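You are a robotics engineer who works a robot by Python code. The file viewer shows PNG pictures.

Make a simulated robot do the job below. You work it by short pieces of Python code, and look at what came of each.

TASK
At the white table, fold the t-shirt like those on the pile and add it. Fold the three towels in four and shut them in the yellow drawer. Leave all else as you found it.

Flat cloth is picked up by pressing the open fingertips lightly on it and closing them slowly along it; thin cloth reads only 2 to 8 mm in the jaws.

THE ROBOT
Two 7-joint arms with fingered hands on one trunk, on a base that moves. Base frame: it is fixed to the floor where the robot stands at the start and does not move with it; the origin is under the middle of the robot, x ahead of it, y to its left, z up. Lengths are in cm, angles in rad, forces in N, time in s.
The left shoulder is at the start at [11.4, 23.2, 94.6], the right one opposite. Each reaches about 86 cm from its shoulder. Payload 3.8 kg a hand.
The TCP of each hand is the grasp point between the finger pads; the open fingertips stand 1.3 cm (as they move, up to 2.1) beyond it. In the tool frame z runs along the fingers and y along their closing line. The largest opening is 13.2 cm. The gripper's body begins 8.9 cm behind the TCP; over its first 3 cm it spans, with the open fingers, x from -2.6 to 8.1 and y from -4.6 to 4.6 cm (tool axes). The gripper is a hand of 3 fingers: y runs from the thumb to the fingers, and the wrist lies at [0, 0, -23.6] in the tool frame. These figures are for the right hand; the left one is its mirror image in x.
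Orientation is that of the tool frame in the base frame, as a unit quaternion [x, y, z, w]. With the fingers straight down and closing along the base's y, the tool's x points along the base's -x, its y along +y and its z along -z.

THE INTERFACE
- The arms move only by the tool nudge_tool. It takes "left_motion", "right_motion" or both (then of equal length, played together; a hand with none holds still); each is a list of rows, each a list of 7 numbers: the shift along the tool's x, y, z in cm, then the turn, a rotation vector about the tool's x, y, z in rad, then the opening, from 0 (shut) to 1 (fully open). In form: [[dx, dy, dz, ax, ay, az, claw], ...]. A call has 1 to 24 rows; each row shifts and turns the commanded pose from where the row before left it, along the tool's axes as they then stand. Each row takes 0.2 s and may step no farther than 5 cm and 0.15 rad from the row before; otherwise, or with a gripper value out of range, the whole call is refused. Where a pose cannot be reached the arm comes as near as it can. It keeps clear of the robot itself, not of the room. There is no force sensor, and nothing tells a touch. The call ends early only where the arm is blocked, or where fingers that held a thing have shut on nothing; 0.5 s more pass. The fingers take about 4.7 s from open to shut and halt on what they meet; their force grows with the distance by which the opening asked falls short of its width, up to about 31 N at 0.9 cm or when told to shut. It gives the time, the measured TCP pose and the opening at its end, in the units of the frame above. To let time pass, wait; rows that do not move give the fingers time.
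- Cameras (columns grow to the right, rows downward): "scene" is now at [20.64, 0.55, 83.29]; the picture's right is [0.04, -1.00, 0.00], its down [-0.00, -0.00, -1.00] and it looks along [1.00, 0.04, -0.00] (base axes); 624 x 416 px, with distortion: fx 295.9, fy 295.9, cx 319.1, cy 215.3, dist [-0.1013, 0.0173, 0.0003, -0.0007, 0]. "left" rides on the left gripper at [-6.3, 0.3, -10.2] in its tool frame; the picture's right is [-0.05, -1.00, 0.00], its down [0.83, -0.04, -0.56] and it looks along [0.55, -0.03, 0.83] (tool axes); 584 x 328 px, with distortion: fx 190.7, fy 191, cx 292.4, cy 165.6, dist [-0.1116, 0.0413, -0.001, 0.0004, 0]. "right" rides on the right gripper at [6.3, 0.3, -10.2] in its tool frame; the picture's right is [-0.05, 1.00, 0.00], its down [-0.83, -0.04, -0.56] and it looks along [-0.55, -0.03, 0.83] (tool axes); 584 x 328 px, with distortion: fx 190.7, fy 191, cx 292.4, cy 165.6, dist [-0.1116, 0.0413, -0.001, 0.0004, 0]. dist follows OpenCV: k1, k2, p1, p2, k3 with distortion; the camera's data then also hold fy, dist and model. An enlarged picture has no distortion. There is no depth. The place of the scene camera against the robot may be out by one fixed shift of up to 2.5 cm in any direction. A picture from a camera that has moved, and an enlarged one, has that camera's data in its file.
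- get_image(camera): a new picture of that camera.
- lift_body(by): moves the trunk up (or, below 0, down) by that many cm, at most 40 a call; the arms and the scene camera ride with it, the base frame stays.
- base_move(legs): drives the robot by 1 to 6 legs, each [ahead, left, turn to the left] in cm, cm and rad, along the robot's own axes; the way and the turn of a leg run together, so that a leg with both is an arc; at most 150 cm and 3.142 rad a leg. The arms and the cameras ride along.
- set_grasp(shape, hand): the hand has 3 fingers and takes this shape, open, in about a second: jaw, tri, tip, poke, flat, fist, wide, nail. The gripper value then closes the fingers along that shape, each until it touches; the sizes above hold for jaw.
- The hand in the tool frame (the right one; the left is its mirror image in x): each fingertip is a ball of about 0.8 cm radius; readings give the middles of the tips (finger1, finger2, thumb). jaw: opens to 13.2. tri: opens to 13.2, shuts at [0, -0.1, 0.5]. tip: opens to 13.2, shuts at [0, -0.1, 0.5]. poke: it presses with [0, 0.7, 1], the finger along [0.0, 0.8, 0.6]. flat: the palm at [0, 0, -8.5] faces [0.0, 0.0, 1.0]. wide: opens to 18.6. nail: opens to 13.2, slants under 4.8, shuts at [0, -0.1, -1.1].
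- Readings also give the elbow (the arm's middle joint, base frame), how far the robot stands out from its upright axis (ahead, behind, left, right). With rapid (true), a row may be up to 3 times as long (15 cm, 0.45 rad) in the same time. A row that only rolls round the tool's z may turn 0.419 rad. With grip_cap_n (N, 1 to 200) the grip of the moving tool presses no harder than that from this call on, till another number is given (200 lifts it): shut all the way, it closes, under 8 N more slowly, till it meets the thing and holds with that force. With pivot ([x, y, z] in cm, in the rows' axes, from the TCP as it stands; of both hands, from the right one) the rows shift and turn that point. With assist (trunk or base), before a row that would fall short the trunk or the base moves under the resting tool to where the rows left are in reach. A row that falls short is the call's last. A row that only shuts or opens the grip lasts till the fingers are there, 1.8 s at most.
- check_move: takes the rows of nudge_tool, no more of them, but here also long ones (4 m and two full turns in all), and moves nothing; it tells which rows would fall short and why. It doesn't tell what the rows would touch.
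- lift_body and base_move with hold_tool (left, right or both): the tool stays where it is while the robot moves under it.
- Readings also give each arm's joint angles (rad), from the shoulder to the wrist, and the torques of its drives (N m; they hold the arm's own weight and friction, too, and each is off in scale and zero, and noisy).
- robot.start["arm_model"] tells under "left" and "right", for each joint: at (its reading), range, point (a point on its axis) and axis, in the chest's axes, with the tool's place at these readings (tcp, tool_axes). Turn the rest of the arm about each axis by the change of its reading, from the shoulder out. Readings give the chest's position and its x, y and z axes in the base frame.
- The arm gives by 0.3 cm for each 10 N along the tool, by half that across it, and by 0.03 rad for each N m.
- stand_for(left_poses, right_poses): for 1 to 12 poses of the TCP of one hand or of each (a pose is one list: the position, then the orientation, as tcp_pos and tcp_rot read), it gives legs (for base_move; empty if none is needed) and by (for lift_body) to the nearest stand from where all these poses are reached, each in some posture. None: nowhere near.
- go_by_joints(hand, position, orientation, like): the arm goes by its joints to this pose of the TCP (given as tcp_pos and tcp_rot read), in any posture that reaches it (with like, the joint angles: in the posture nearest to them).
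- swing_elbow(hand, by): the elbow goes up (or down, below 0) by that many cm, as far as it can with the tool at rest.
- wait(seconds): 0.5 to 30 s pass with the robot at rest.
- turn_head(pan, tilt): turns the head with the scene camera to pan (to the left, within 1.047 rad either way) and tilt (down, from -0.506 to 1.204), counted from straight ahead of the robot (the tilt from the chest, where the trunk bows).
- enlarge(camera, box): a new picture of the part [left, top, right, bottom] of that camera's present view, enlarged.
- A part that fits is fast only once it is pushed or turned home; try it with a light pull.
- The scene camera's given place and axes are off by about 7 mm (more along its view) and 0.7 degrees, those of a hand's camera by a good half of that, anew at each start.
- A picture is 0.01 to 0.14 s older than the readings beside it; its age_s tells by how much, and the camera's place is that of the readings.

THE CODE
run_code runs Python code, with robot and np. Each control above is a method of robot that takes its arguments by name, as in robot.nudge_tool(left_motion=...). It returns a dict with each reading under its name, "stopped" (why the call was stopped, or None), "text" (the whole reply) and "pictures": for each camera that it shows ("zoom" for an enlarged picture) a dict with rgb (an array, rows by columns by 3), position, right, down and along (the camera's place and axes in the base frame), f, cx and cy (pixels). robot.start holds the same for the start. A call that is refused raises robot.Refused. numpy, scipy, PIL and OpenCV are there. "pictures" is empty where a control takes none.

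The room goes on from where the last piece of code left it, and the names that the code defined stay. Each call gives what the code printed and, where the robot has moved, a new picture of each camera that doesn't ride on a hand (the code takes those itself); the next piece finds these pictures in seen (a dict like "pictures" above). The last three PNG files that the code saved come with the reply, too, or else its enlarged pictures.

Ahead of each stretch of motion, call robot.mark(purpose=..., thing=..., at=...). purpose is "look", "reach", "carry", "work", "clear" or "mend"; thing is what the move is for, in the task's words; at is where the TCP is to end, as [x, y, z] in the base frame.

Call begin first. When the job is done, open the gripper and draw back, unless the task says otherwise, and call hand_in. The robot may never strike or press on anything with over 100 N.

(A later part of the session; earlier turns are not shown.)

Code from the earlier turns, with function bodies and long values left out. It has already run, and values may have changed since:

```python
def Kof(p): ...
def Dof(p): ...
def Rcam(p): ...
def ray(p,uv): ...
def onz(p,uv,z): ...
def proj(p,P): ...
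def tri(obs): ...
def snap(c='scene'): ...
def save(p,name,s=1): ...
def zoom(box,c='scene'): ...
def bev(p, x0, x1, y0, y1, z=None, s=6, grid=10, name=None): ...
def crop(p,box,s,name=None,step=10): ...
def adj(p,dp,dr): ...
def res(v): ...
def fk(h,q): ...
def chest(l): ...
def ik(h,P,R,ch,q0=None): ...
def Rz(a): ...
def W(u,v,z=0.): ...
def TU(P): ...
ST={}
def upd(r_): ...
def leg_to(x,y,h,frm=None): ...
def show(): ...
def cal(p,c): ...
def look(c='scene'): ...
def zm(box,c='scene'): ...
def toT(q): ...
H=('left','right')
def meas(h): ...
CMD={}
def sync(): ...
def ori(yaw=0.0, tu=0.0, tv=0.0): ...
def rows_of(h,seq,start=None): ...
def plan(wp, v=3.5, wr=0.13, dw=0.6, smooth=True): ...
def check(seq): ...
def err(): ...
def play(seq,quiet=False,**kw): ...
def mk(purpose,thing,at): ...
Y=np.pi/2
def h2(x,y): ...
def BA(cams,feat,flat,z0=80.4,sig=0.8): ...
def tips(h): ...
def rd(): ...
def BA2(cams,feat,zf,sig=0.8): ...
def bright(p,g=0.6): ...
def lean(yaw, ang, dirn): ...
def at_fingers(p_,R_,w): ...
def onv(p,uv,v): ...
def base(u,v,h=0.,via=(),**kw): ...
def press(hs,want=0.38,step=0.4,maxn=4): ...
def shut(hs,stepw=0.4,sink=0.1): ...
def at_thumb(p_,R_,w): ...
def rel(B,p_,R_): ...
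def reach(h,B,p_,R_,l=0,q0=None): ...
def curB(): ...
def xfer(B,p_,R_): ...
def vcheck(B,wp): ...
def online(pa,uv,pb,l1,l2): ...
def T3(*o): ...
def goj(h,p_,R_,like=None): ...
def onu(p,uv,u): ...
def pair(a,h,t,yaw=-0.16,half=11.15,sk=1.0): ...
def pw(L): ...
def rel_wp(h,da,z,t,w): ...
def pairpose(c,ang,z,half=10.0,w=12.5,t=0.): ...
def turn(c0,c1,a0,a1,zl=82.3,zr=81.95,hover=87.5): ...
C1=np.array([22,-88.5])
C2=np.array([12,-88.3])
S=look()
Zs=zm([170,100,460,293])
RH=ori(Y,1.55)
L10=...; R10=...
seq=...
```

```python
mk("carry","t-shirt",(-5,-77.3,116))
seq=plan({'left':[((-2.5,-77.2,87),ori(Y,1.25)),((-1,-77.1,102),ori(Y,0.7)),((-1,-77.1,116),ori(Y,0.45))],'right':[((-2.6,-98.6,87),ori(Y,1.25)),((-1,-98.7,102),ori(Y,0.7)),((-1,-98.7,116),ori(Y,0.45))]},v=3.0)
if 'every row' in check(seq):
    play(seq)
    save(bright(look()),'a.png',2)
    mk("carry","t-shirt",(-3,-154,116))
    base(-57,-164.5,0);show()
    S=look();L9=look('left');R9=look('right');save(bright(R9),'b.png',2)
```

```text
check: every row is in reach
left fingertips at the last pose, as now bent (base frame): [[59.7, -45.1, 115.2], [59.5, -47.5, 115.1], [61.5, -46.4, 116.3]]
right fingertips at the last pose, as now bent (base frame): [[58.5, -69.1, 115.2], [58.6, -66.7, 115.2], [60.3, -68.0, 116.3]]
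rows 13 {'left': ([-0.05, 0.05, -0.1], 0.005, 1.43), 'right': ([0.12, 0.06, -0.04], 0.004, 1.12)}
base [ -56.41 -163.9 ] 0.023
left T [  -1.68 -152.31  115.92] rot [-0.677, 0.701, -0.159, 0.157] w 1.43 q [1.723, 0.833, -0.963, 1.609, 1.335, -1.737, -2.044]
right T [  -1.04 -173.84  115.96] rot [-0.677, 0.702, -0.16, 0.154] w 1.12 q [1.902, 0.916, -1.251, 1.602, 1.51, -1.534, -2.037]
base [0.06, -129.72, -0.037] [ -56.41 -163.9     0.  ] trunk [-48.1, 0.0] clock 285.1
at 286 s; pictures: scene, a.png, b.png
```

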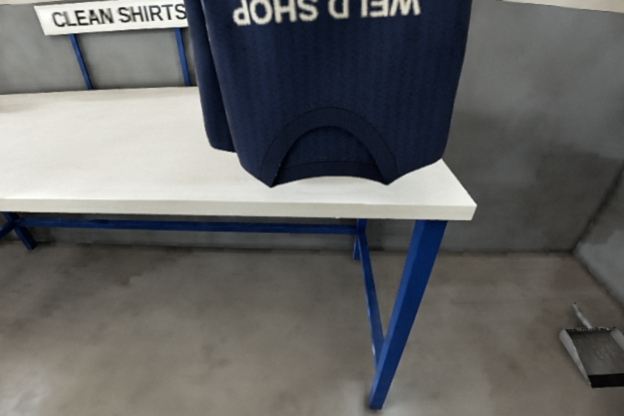

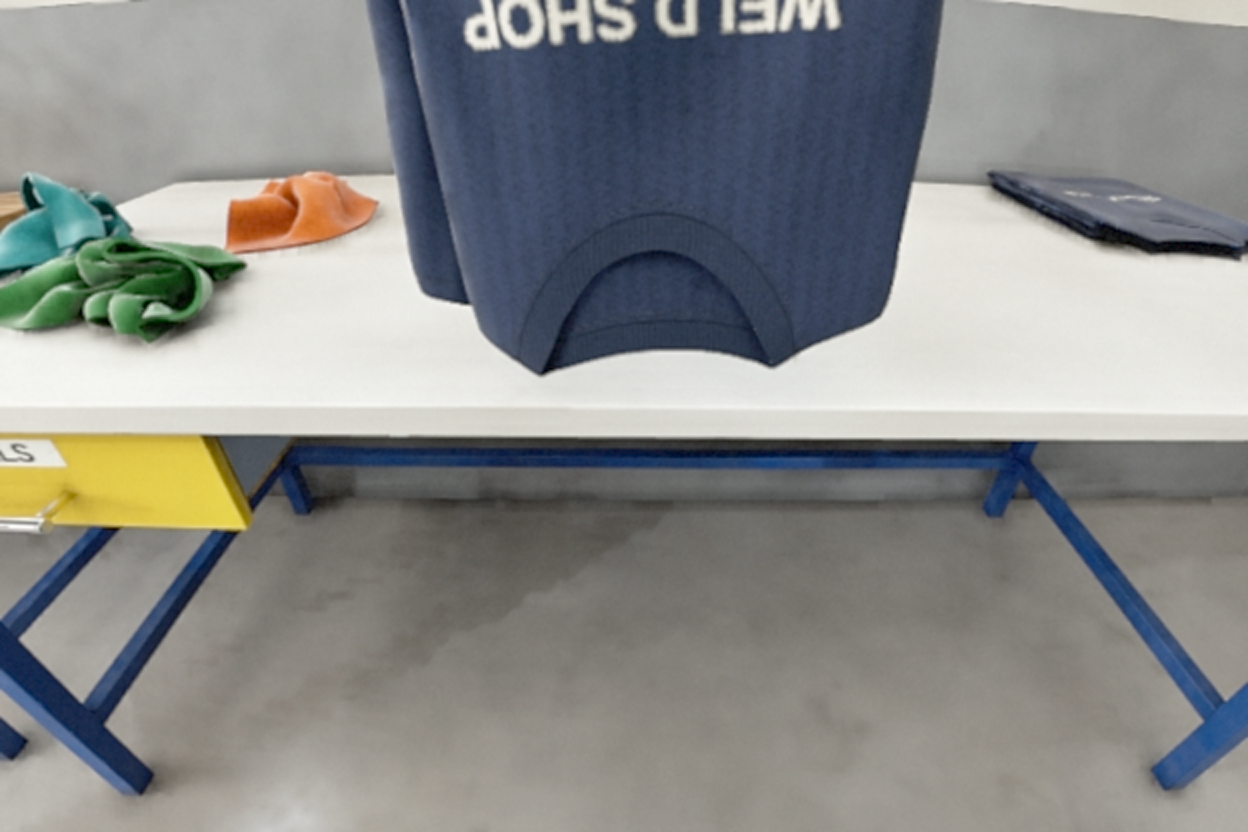

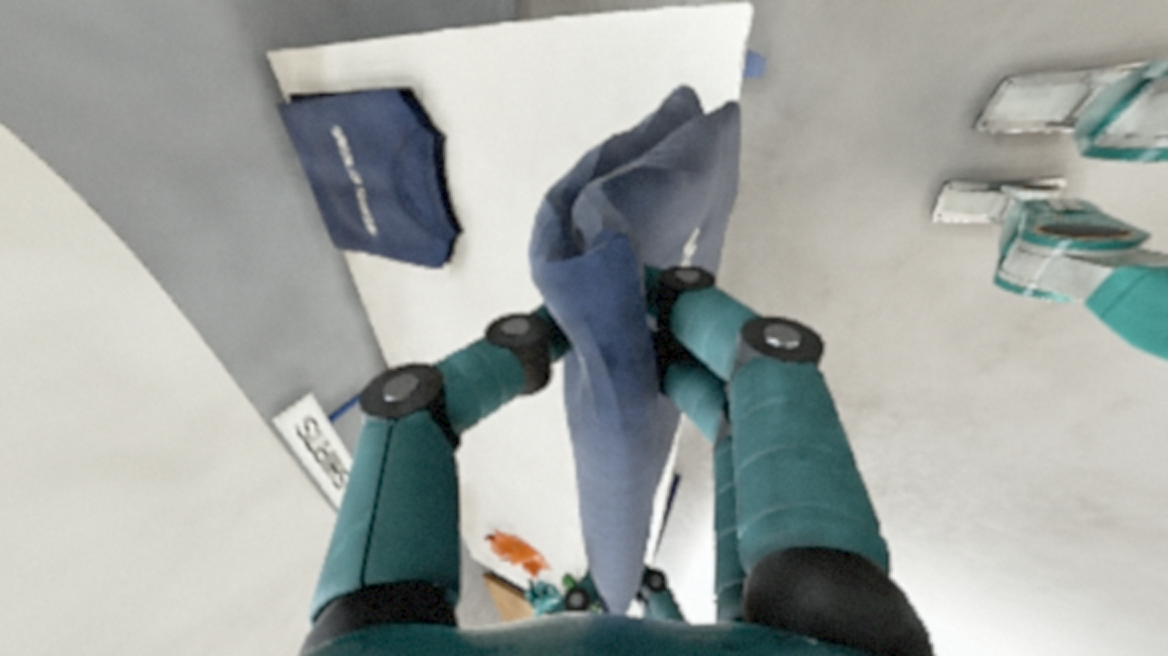

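```python
import inspect
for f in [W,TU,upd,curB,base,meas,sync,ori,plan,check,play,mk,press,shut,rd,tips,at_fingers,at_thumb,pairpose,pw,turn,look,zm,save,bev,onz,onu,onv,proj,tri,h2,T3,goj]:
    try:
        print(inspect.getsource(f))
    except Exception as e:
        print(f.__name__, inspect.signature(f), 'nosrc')
show()
p=look('scene'); save(p['rgb'],'a.png',2)
```

```text
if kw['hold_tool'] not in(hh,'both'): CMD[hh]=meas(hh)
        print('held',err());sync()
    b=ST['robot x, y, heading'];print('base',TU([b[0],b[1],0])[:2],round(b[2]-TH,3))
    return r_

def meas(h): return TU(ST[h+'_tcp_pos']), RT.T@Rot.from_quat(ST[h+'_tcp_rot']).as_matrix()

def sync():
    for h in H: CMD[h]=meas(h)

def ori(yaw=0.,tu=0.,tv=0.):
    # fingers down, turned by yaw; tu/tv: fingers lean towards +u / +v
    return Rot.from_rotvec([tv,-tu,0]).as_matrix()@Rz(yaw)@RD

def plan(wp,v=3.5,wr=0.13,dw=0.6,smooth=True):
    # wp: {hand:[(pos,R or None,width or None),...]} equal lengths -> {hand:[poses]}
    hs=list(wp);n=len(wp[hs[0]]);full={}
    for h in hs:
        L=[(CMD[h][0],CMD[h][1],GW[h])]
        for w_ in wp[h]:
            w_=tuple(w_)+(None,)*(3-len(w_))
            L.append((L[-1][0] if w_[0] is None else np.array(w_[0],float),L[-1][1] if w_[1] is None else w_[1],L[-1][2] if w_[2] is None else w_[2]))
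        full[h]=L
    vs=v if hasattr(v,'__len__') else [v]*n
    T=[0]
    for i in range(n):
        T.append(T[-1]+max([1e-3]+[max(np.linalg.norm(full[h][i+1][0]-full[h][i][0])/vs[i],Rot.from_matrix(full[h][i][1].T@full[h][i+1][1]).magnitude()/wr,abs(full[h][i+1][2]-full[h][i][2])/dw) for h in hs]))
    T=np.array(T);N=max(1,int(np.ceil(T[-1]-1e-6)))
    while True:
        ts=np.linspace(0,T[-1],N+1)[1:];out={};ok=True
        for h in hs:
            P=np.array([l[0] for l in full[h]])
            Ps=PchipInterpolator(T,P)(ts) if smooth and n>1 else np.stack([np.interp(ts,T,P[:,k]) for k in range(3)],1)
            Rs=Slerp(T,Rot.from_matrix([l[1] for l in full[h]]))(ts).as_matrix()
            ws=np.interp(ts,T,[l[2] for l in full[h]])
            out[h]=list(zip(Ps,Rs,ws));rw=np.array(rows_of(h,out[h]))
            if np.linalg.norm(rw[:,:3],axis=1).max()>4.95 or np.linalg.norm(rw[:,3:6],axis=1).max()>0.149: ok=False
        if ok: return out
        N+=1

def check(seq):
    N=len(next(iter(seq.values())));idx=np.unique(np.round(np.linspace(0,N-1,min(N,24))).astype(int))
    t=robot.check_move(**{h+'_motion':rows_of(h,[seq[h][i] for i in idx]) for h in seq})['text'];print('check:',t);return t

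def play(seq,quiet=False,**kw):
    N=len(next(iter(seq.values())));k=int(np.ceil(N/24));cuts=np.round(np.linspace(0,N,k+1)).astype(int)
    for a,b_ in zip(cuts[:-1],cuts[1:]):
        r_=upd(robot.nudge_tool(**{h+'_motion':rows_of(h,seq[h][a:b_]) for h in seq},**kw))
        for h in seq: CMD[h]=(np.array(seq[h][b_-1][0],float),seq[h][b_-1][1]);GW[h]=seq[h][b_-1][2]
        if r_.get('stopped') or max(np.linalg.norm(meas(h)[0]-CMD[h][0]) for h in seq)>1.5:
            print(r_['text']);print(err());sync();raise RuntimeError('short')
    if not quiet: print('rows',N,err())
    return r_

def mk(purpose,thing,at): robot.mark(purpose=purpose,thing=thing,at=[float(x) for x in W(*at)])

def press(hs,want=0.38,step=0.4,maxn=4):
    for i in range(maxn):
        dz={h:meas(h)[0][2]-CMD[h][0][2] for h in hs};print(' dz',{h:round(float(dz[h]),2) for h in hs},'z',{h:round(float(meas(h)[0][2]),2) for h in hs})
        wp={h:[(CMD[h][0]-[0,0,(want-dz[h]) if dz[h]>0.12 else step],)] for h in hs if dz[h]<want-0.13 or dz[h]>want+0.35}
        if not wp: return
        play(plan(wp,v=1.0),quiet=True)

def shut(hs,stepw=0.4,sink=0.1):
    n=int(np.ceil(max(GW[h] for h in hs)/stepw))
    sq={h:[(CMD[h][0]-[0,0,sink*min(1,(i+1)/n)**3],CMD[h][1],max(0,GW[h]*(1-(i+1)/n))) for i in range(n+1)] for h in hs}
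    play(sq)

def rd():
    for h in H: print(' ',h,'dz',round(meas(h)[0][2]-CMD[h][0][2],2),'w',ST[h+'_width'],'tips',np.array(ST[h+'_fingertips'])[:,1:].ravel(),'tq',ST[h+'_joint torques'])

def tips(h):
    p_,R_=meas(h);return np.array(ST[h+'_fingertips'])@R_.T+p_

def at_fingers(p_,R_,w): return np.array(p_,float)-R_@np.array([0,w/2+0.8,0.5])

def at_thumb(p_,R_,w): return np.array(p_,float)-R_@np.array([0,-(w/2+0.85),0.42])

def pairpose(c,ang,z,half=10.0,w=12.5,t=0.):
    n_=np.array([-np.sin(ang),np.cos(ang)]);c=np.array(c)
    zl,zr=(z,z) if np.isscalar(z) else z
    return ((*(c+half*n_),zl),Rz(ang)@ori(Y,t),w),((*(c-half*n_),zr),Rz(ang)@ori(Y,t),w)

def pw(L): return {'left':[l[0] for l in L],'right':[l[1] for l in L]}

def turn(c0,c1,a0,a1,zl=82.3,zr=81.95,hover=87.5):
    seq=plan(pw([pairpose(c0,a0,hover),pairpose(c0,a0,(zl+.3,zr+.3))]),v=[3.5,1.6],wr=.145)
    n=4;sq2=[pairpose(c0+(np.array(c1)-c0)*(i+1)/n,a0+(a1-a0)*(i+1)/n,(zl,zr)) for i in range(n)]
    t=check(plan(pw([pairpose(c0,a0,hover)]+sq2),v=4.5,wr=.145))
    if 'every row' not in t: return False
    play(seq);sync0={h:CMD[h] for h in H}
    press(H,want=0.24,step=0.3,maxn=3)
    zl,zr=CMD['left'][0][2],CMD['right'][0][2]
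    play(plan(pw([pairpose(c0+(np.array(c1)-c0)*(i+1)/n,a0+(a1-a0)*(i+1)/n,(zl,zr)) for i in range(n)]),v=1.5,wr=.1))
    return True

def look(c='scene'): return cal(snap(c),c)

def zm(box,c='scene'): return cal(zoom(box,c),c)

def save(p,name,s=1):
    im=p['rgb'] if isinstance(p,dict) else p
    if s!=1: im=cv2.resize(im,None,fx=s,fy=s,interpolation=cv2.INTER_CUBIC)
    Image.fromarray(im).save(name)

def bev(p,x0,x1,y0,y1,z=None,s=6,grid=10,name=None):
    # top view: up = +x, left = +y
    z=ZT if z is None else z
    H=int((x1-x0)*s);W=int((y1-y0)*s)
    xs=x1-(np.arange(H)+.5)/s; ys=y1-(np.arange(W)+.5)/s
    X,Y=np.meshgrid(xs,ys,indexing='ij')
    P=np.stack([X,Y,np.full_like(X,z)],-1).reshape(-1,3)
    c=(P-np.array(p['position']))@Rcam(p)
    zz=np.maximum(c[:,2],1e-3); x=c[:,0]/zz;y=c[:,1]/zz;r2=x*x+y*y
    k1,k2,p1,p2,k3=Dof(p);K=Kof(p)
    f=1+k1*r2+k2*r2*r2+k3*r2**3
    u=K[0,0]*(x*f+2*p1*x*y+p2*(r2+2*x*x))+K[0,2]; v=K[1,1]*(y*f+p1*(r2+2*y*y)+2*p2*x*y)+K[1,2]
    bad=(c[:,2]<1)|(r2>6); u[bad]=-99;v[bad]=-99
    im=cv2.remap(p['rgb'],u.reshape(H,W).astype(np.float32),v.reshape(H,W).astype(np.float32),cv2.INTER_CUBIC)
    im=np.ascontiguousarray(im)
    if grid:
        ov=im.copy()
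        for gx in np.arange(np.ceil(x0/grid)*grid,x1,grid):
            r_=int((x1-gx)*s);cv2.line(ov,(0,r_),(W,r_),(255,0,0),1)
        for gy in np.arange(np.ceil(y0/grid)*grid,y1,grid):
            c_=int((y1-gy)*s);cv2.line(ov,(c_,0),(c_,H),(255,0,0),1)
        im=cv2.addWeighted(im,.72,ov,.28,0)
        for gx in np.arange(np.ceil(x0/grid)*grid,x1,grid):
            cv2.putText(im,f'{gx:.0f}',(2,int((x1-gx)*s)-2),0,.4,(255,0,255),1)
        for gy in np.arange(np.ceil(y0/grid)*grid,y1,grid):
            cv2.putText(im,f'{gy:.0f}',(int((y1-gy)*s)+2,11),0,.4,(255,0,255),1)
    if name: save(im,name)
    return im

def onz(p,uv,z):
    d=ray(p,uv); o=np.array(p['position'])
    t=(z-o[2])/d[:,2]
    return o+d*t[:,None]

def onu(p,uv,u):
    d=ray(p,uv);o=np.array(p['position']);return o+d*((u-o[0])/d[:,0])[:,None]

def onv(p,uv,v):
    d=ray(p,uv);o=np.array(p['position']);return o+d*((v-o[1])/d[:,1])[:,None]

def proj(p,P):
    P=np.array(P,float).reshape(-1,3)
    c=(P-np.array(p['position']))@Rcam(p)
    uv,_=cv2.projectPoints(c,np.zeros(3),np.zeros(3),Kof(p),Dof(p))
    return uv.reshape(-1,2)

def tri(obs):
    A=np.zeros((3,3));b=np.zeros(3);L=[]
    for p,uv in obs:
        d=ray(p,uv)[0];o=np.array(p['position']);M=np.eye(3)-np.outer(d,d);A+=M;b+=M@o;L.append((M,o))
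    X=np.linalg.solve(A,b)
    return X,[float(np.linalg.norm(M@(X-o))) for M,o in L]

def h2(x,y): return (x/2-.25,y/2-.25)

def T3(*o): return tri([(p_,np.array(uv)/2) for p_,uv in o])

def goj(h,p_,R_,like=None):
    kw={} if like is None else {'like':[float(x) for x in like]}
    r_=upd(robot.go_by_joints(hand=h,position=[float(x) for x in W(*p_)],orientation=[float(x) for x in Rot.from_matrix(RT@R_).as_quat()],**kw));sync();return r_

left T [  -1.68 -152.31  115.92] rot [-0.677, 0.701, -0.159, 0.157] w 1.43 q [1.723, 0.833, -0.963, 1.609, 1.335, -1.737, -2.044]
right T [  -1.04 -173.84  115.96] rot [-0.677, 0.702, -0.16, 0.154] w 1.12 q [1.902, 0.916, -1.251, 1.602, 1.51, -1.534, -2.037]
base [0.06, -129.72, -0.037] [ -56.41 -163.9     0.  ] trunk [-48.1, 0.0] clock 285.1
at 286 s; pictures: a.png
```

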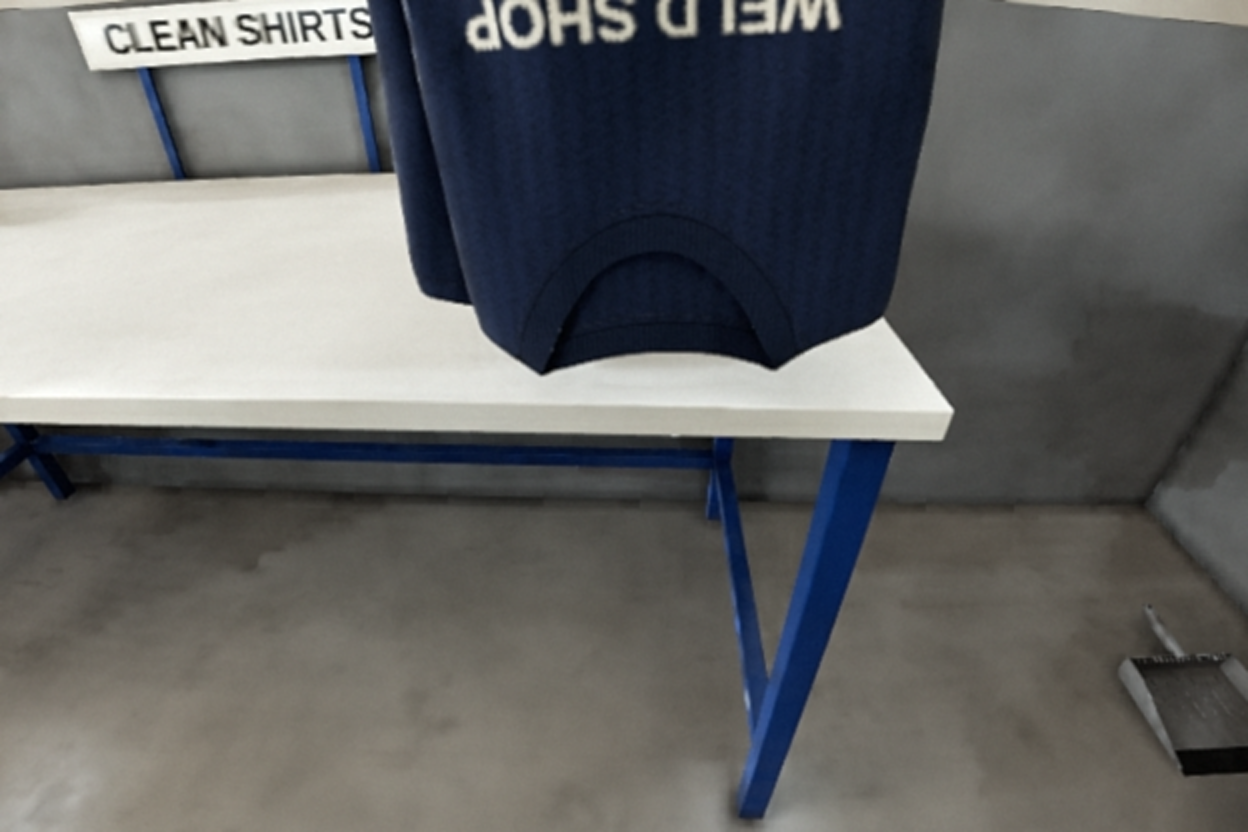

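```python
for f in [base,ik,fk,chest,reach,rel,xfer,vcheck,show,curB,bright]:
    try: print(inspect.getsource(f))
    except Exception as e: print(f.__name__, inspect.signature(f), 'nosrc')
print(ST['text'])
pl=look('left');pr=look('right')
save(np.vstack([bright(pl['rgb']) if True else pl['rgb'],bright(pr['rgb'])]),'a.png',2)
```

```text
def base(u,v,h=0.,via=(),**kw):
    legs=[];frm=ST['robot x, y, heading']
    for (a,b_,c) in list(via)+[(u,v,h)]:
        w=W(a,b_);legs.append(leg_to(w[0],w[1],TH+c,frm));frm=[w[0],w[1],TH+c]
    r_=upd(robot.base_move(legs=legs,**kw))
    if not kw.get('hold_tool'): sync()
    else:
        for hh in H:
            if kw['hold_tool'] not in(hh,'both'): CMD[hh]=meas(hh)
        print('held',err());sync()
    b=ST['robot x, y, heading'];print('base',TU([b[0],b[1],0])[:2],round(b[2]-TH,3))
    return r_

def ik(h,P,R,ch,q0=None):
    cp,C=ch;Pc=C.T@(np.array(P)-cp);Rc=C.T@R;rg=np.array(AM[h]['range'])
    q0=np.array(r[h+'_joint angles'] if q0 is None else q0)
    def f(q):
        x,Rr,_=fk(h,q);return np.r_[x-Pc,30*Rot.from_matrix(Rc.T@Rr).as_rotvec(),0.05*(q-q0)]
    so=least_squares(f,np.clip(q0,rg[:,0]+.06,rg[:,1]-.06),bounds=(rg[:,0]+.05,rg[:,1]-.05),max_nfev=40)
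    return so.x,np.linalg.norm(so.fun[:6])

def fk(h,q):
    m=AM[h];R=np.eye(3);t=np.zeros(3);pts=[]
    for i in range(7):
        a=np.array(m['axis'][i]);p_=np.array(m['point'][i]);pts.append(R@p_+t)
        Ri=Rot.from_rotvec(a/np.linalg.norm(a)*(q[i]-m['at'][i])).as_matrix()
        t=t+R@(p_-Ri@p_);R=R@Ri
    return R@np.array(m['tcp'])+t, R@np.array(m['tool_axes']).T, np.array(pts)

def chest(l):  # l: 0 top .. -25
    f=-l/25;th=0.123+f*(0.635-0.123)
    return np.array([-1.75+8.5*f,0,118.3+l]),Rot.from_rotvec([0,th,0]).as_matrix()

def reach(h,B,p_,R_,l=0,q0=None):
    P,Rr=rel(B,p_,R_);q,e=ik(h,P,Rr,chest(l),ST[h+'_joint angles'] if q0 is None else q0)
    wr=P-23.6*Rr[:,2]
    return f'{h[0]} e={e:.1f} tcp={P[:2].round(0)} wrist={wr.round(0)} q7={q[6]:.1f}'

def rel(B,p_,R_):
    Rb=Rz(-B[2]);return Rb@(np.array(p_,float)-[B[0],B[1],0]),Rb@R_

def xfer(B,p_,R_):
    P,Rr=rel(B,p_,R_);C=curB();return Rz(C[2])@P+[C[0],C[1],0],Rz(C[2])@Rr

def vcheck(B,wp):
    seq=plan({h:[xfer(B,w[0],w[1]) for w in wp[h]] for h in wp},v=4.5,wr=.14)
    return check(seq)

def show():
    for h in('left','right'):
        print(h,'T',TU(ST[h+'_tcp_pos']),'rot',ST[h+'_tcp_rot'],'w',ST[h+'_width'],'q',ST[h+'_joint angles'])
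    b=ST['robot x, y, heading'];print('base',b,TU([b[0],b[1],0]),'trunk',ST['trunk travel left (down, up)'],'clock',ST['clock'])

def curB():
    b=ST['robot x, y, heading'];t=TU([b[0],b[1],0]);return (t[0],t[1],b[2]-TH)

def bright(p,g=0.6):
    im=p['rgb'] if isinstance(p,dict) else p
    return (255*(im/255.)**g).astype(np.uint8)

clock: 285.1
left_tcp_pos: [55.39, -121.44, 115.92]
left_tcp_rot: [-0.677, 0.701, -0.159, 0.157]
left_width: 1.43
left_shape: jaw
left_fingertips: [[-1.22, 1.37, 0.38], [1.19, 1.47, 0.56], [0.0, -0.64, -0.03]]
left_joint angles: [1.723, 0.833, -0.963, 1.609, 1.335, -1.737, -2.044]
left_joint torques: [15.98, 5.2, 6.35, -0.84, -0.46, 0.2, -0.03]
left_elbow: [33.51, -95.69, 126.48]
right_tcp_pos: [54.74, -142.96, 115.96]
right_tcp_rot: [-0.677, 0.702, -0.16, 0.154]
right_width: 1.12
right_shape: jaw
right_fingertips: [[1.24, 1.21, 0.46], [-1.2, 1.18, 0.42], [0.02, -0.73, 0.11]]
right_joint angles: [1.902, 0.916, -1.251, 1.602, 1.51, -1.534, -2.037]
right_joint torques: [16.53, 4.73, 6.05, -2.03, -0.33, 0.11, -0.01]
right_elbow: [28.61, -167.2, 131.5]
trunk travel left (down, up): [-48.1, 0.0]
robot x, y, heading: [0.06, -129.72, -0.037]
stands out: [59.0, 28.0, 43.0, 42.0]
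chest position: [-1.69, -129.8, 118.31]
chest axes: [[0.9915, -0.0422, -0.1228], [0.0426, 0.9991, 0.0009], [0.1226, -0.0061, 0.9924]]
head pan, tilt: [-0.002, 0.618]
at 286 s; pictures: a.png
```

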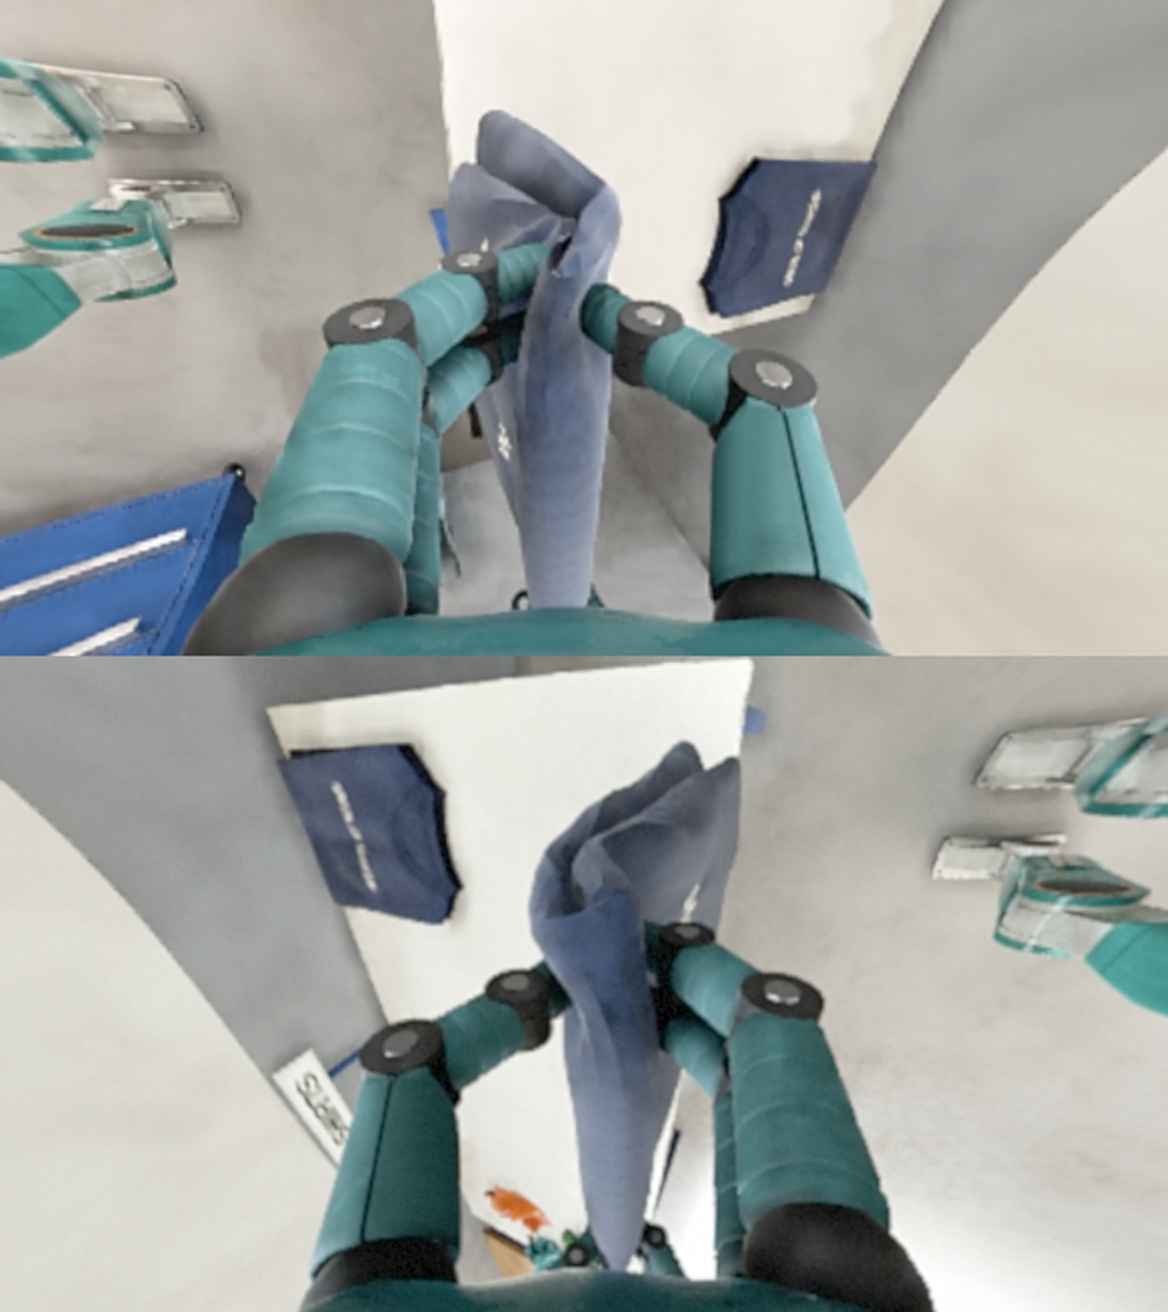

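```python
print('hemL',T3((p,(425,295)),(pl,(490,112))))
print('colL',T3((p,(482,334)),(pl,(460,165))))
print('colR',T3((p,(885,317)),(pr,(733,760-656))))
for uu in (-1,1,3):
    print(uu,onu(p,[h2(543,374),h2(775,369),h2(482,334),h2(885,317),h2(660,352)],uu).round(1).tolist())
for B in [(-26,-163.9,0),(-20,-163.9,0)]:
  for (u,z,t) in [(6,101,.3),(14,94,.1),(25,83,-.3),(25,83,-.5)]:
    print(B[0],u,z,t,reach('left',B,(u,-153,z),ori(Y,t)),reach('right',B,(u,-174.5,z),ori(Y,t)))
```

```text
hemL (array([   2.88, -148.12,   86.77]), [0.0839265093443369, 0.08392650934435429])
colL (array([   0.02, -152.74,   85.29]), [0.2363093933072113, 0.23630939330717302])
colR (array([  -1.29, -178.18,   87.55]), [0.03999426093505907, 0.03999426093503993])
-1 [[-1.0, -156.5, 82.8], [-1.0, -171.8, 83.5], [-1.0, -152.8, 85.7], [-1.0, -178.3, 87.4], [-1.0, -164.2, 84.6]]
1 [[1.0, -156.1, 81.7], [1.0, -172.3, 82.4], [1.0, -152.2, 84.7], [1.0, -179.2, 86.5], [1.0, -164.3, 83.5]]
3 [[3.0, -155.7, 80.5], [3.0, -172.9, 81.3], [3.0, -151.6, 83.8], [3.0, -180.1, 85.7], [3.0, -164.3, 82.5]]
-26 6 101 0.3 l e=0.0 tcp=[32. 11.] wrist=[ 25.  11. 124.] q7=-1.3 r e=0.0 tcp=[ 32. -11.] wrist=[ 25. -11. 124.] q7=-1.3
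-26 14 94 0.1 l e=0.0 tcp=[40. 11.] wrist=[ 38.  11. 117.] q7=-1.7 r e=0.0 tcp=[ 40. -11.] wrist=[ 38. -11. 117.] q7=-1.7
-26 25 83 -0.3 l e=0.0 tcp=[51. 11.] wrist=[ 58.  11. 106.] q7=-2.5 r e=0.0 tcp=[ 51. -11.] wrist=[ 58. -11. 106.] q7=-2.5
-26 25 83 -0.5 l e=0.8 tcp=[51. 11.] wrist=[ 62.  11. 104.] q7=-2.8 r e=0.8 tcp=[ 51. -11.] wrist=[ 62. -11. 104.] q7=-2.8
-20 6 101 0.3 l e=3.9 tcp=[26. 11.] wrist=[ 19.  11. 124.] q7=-1.2 r e=3.7 tcp=[ 26. -11.] wrist=[ 19. -11. 124.] q7=-1.2
-20 14 94 0.1 l e=0.0 tcp=[34. 11.] wrist=[ 32.  11. 117.] q7=-1.5 r e=0.0 tcp=[ 34. -11.] wrist=[ 32. -11. 117.] q7=-1.5
-20 25 83 -0.3 l e=0.0 tcp=[45. 11.] wrist=[ 52.  11. 106.] q7=-2.2 r e=0.0 tcp=[ 45. -11.] wrist=[ 52. -11. 106.] q7=-2.2
-20 25 83 -0.5 l e=0.0 tcp=[45. 11.] wrist=[ 56.  11. 104.] q7=-2.4 r e=0.0 tcp=[ 45. -11.] wrist=[ 56. -11. 104.] q7=-2.4
at 286 s; pictures: none, as the robot has not moved
```

```python
sync()
mk('carry','t-shirt',(14,-158,97))
vl,vr=-147.5,-169.0
wp={'left':[((-9,-150.5,111),ori(Y,.35)),((-13.5,vl,97),ori(Y,.15))],'right':[((-9,-172,111),ori(Y,.35)),((-13.5,vr,97),ori(Y,.15))]}
seq=plan(wp,v=2.2)
if 'every row' in check(seq):
    play(seq)
    p=look('scene');save(p,'a.png',2)
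    pl=look('left');pr=look('right')
    save(np.vstack([bright(pl['rgb']),bright(pr['rgb'])]),'b.png',1.5)
```

```text
check: every row is in reach
left fingertips at the last pose, as now bent (base frame): [[42.7, -114.5, 96.4], [42.5, -116.9, 96.3], [44.6, -115.9, 97.1]]
right fingertips at the last pose, as now bent (base frame): [[41.4, -138.4, 96.4], [41.6, -136.0, 96.4], [43.3, -137.4, 97.0]]
rows 12 {'left': ([0.01, 0.2, 0.01], 0.004, 1.38), 'right': ([0.01, 0.13, -0.06], 0.005, 1.08)}
at 290 s; pictures: scene, a.png, b.png
```

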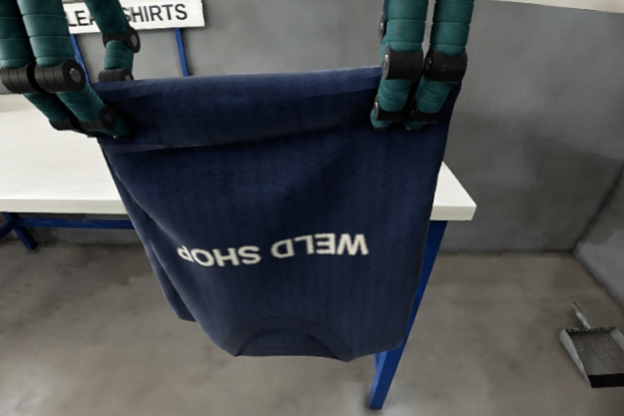

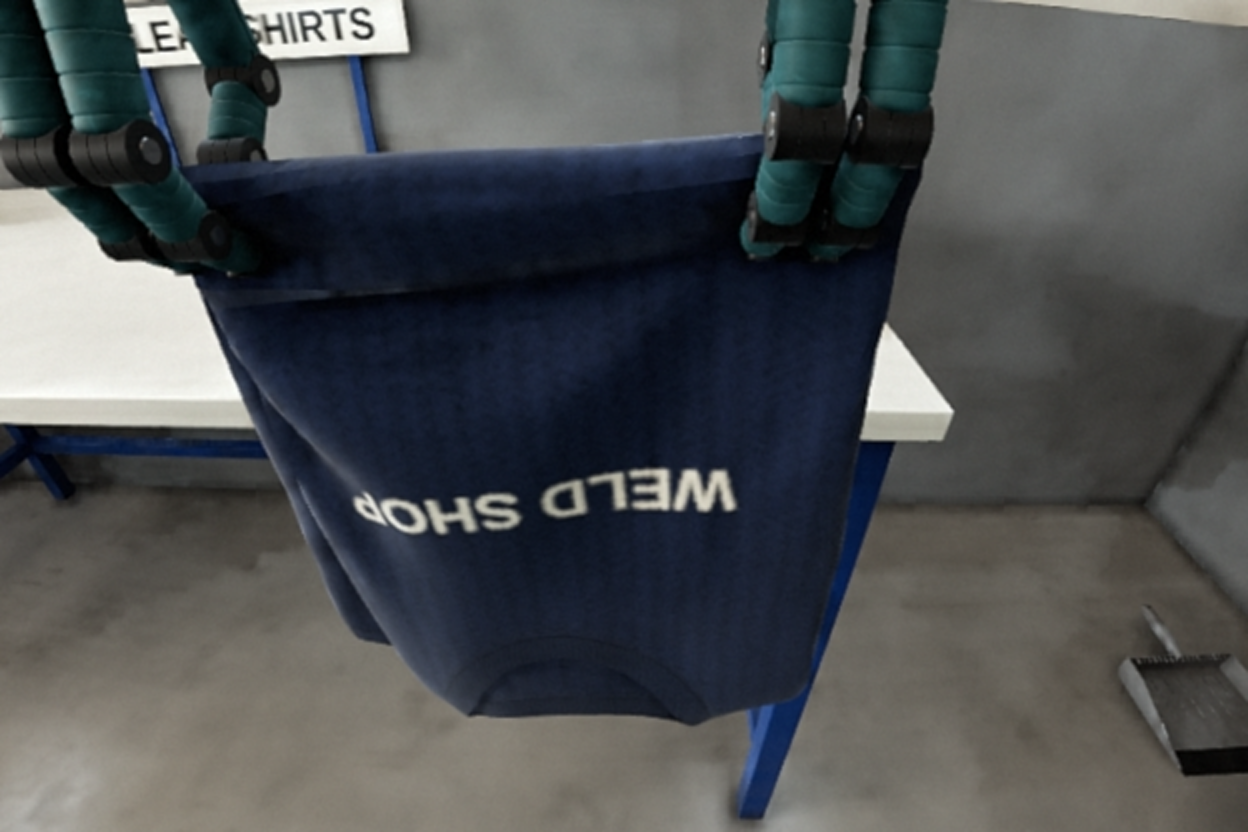

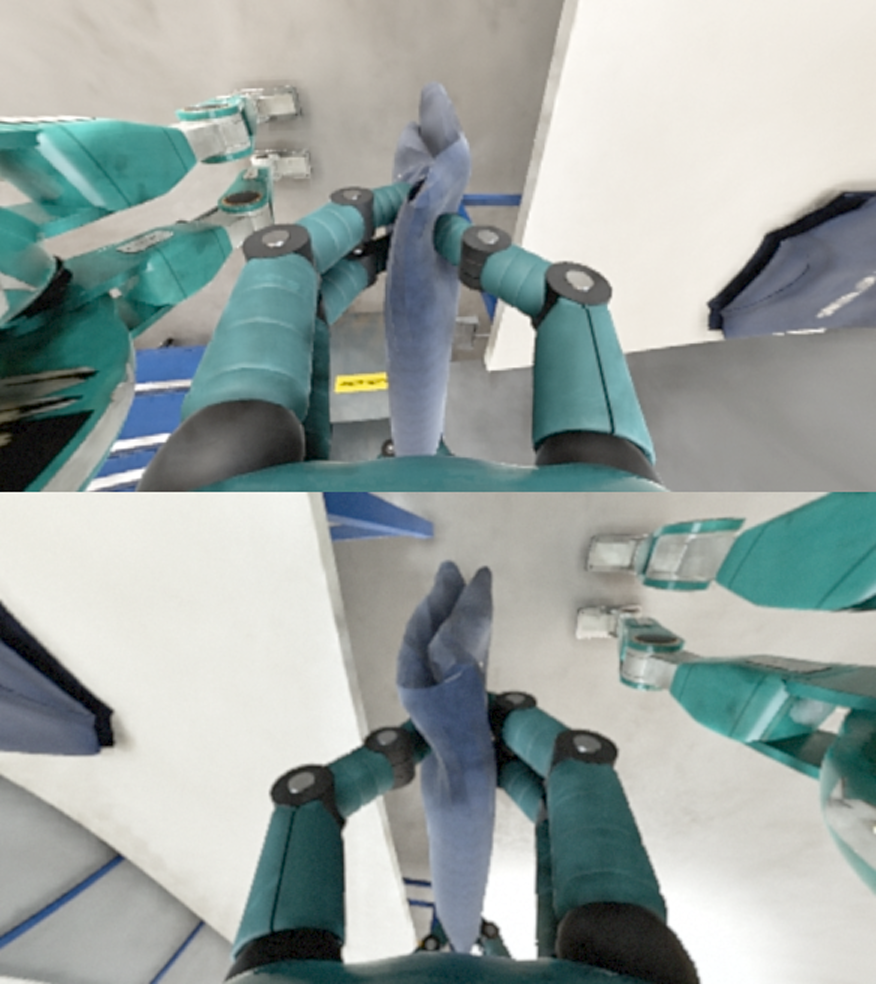

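```python
mk('carry','t-shirt',(23.5,-158,83))
base(-29.0,-161.5,0.)
show()
cl,cr=CMD['left'][0],CMD['right'][0]
vl,vr=cl[1],cr[1]
wp={h:[((19.5,vv,89.5),ori(Y,-.1)),((22.5,vv,84.2),ori(Y,-.35))] for h,vv in (('left',vl),('right',vr))}
seq=plan(wp,v=1.6)
if 'every row' in check(seq):
    play(seq)
    p=look('scene');save(p,'a.png',2)
    pl=look('left');pr=look('right')
    save(np.vstack([bright(pl['rgb']),bright(pr['rgb'])]),'b.png',1.5)
```

```text
base [ -29.34 -161.71] -0.008
left T [  13.91 -146.15   96.96] rot [-0.675, 0.734, -0.056, 0.05] w 1.38 q [1.314, 0.995, -1.004, 2.012, 1.391, -1.642, -1.902]
right T [  13.38 -167.67   96.98] rot [-0.674, 0.734, -0.057, 0.051] w 1.08 q [1.655, 0.785, -1.356, 1.897, 1.491, -1.461, -1.656]
base [27.22, -129.16, -0.068] [ -29.34 -161.71    0.  ] trunk [-48.2, 0.0] clock 292.4
check: every row is in reach
left fingertips at the last pose, as now bent (base frame): [[78.5, -115.5, 84.2], [78.3, -117.9, 84.2], [80.5, -116.8, 84.1]]
right fingertips at the last pose, as now bent (base frame): [[77.2, -139.4, 84.2], [77.3, -137.0, 84.2], [79.3, -138.3, 83.9]]
rows 10 {'left': ([0.05, -0.02, 0.01], 0.008, 1.4), 'right': ([0.01, 0.05, 0.0], 0.006, 1.08)}
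at 296 s; pictures: scene, a.png, b.png
```

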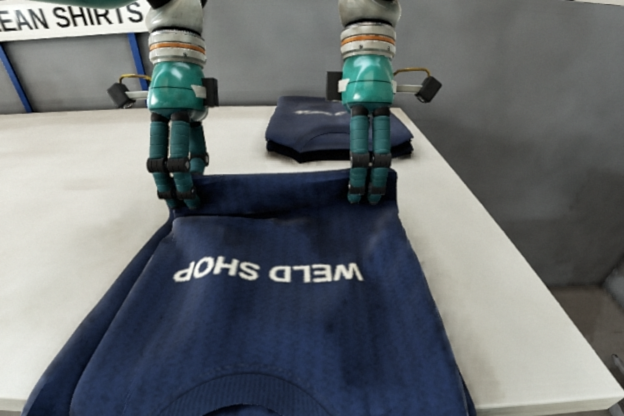

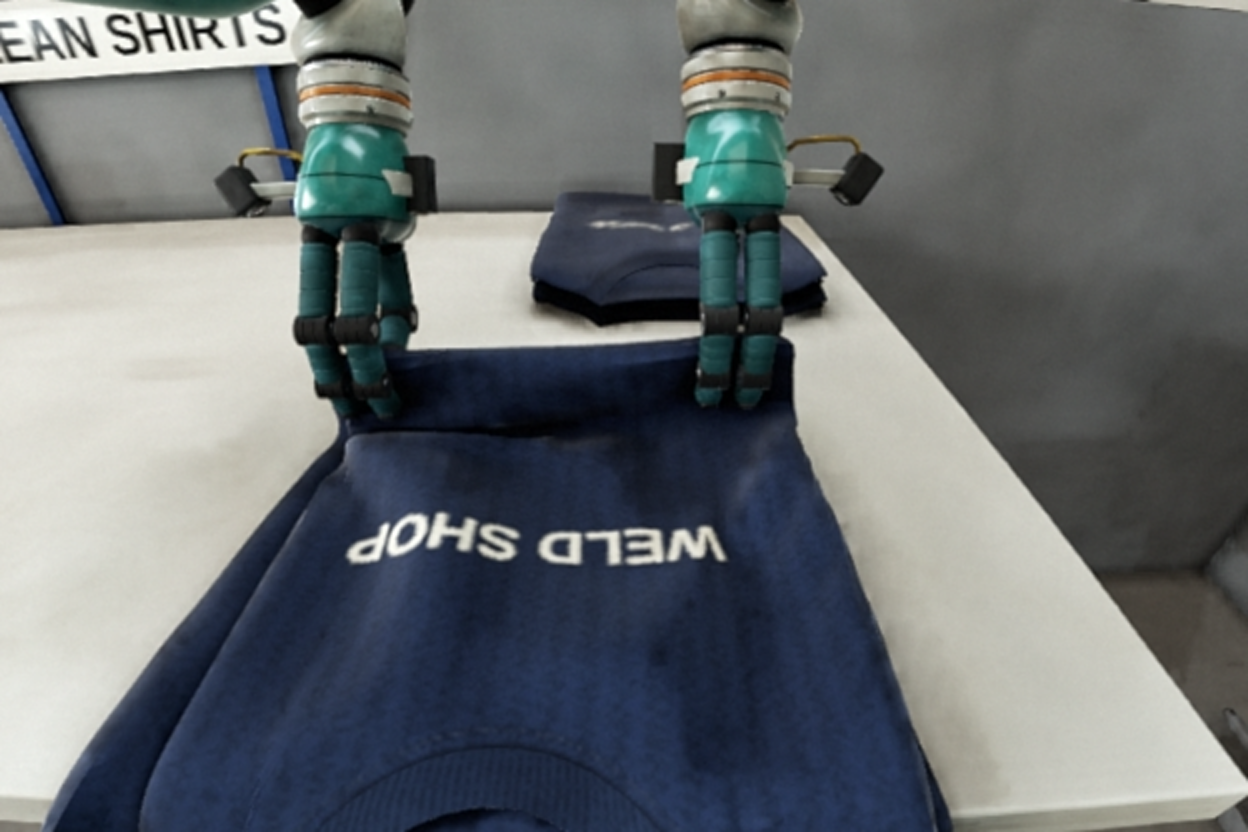

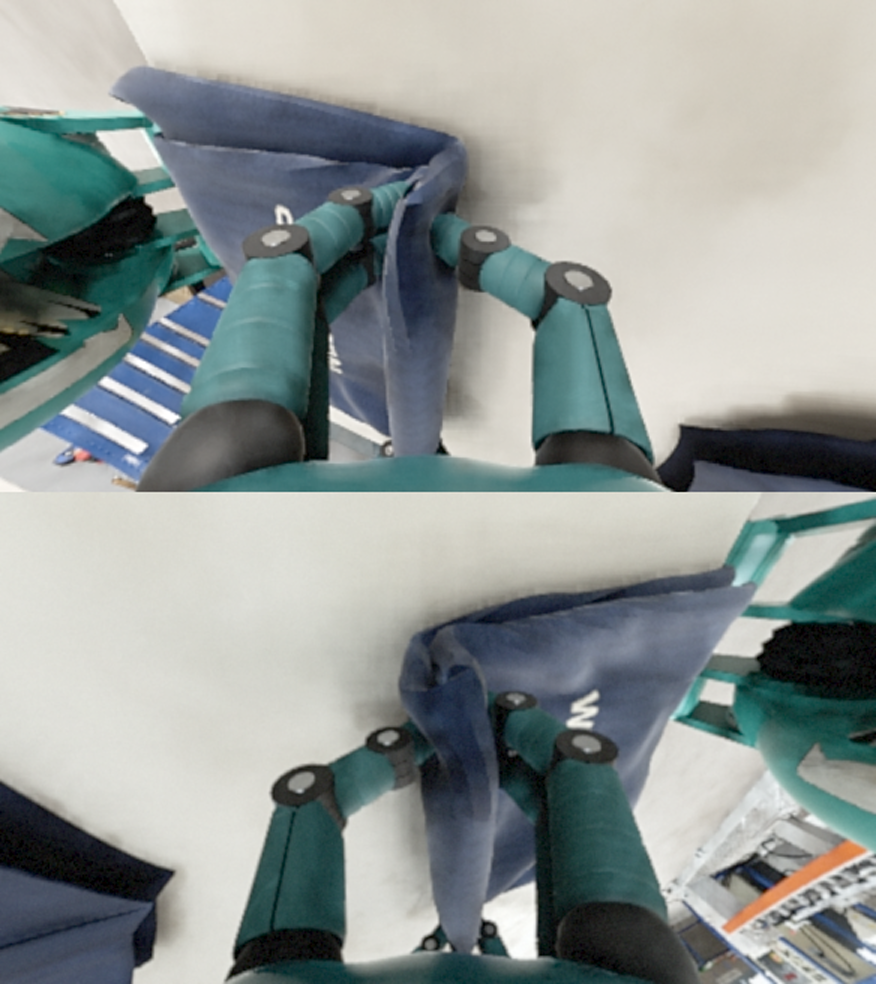

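```python
mk('look','t-shirt',tuple(CMD['right'][0]))
upd(robot.turn_head(pan=0.08,tilt=0.95))
p=look('scene');save(bright(p),'a.png',2)
b=bev(p,-12,45,-185,-132,z=81.5,s=14,grid=5);save(bright(b),'b.png')
```

```text
at 298 s; pictures: scene, a.png, b.png
```

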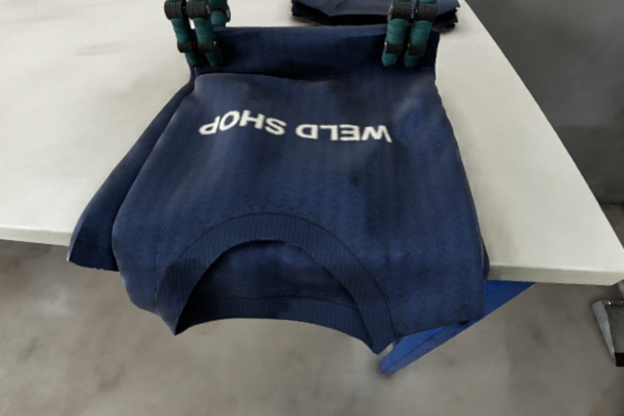

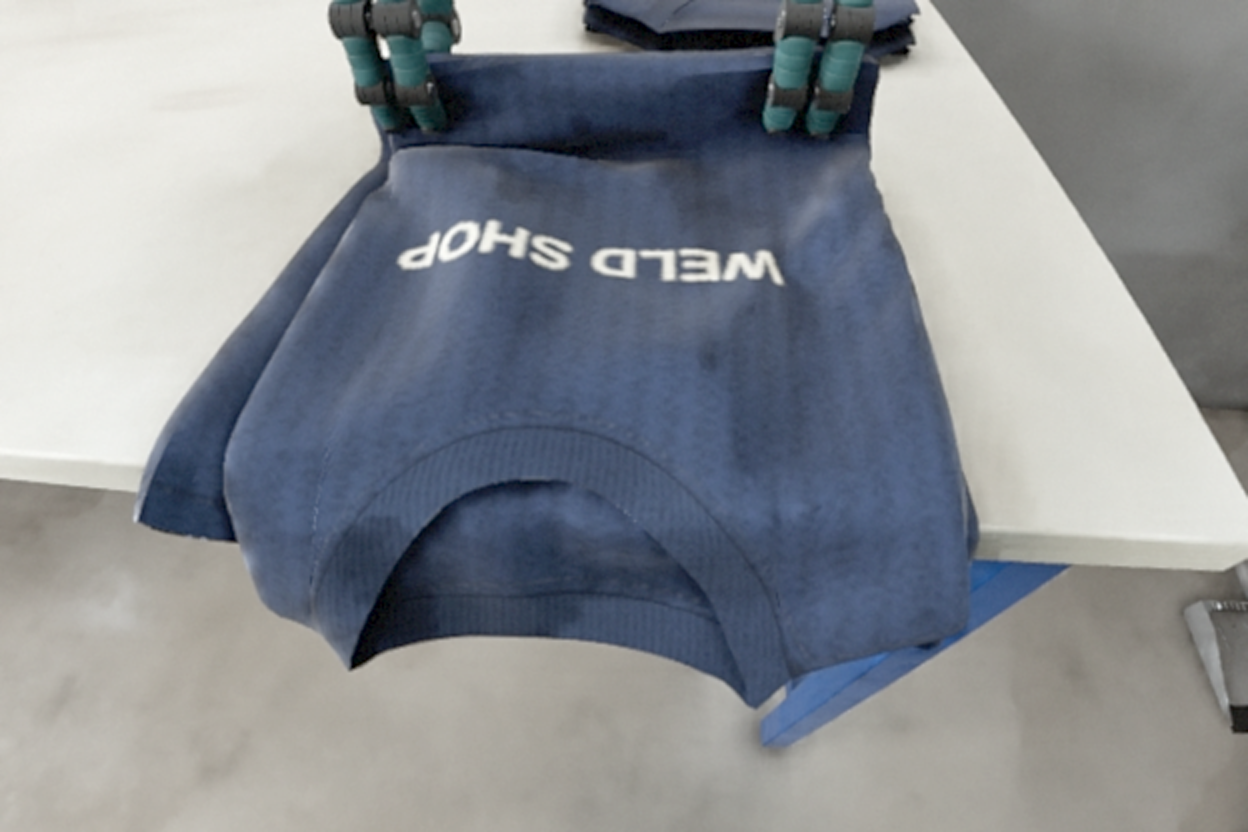

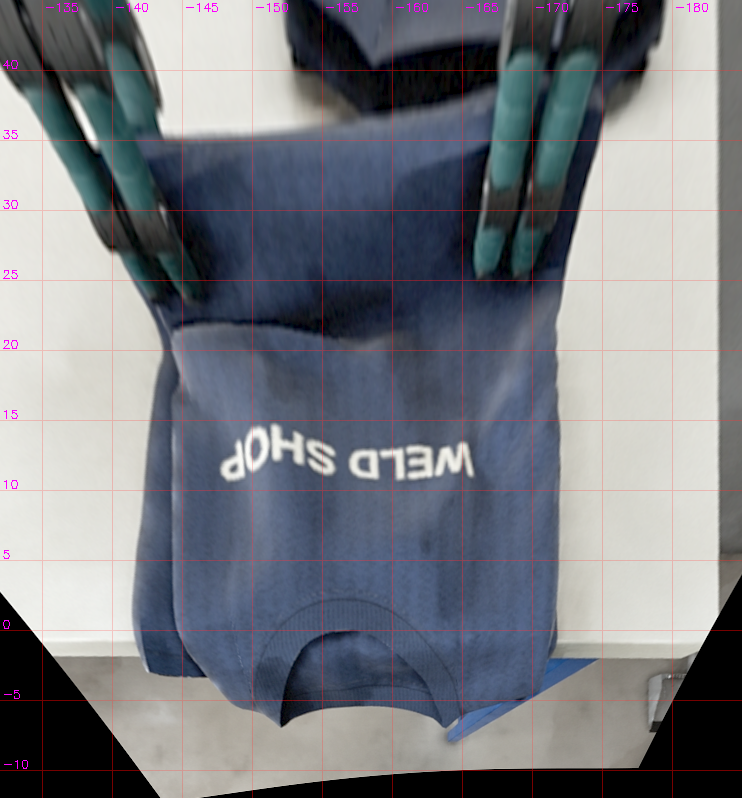

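```python
mk('clear','t-shirt',(27,-158,93))
wp={h:[((25.8,vv,84.3),ori(Y,-.15),8.0),((29.8,vv,84.9),ori(Y,.05),8.0),((29.5,vv,88),ori(Y,.15),8.0),((24,vv,94),ori(Y,.3),8.0)] for h,vv in (('left',vl),('right',vr))}
seq=plan(wp,v=[1.2,1.2,2.5,3.5],dw=0.6)
if 'every row' in check(seq):
    play(seq)
    p=look('scene');save(bright(p),'a.png',2)
    pl=look('left');pr=look('right')
    save(np.vstack([bright(pl['rgb']),bright(pr['rgb'])]),'b.png',1.5)
    b=bev(p,-12,45,-185,-132,z=81.5,s=14,grid=5);save(bright(b),'c.png')
```

```text
check: every row is in reach
left fingertips at the last pose, as now bent (base frame): [[80.3, -115.6, 93.1], [80.1, -118.0, 93.1], [81.9, -116.9, 94.2]]
right fingertips at the last pose, as now bent (base frame): [[79.0, -139.5, 93.1], [79.1, -137.1, 93.1], [80.7, -138.4, 94.2]]
rows 21 {'left': ([0.09, 0.05, -0.04], 0.006, 7.9), 'right': ([0.1, -0.07, -0.06], 0.005, 7.75)}
at 303 s; pictures: scene, a.png, b.png, c.png
```

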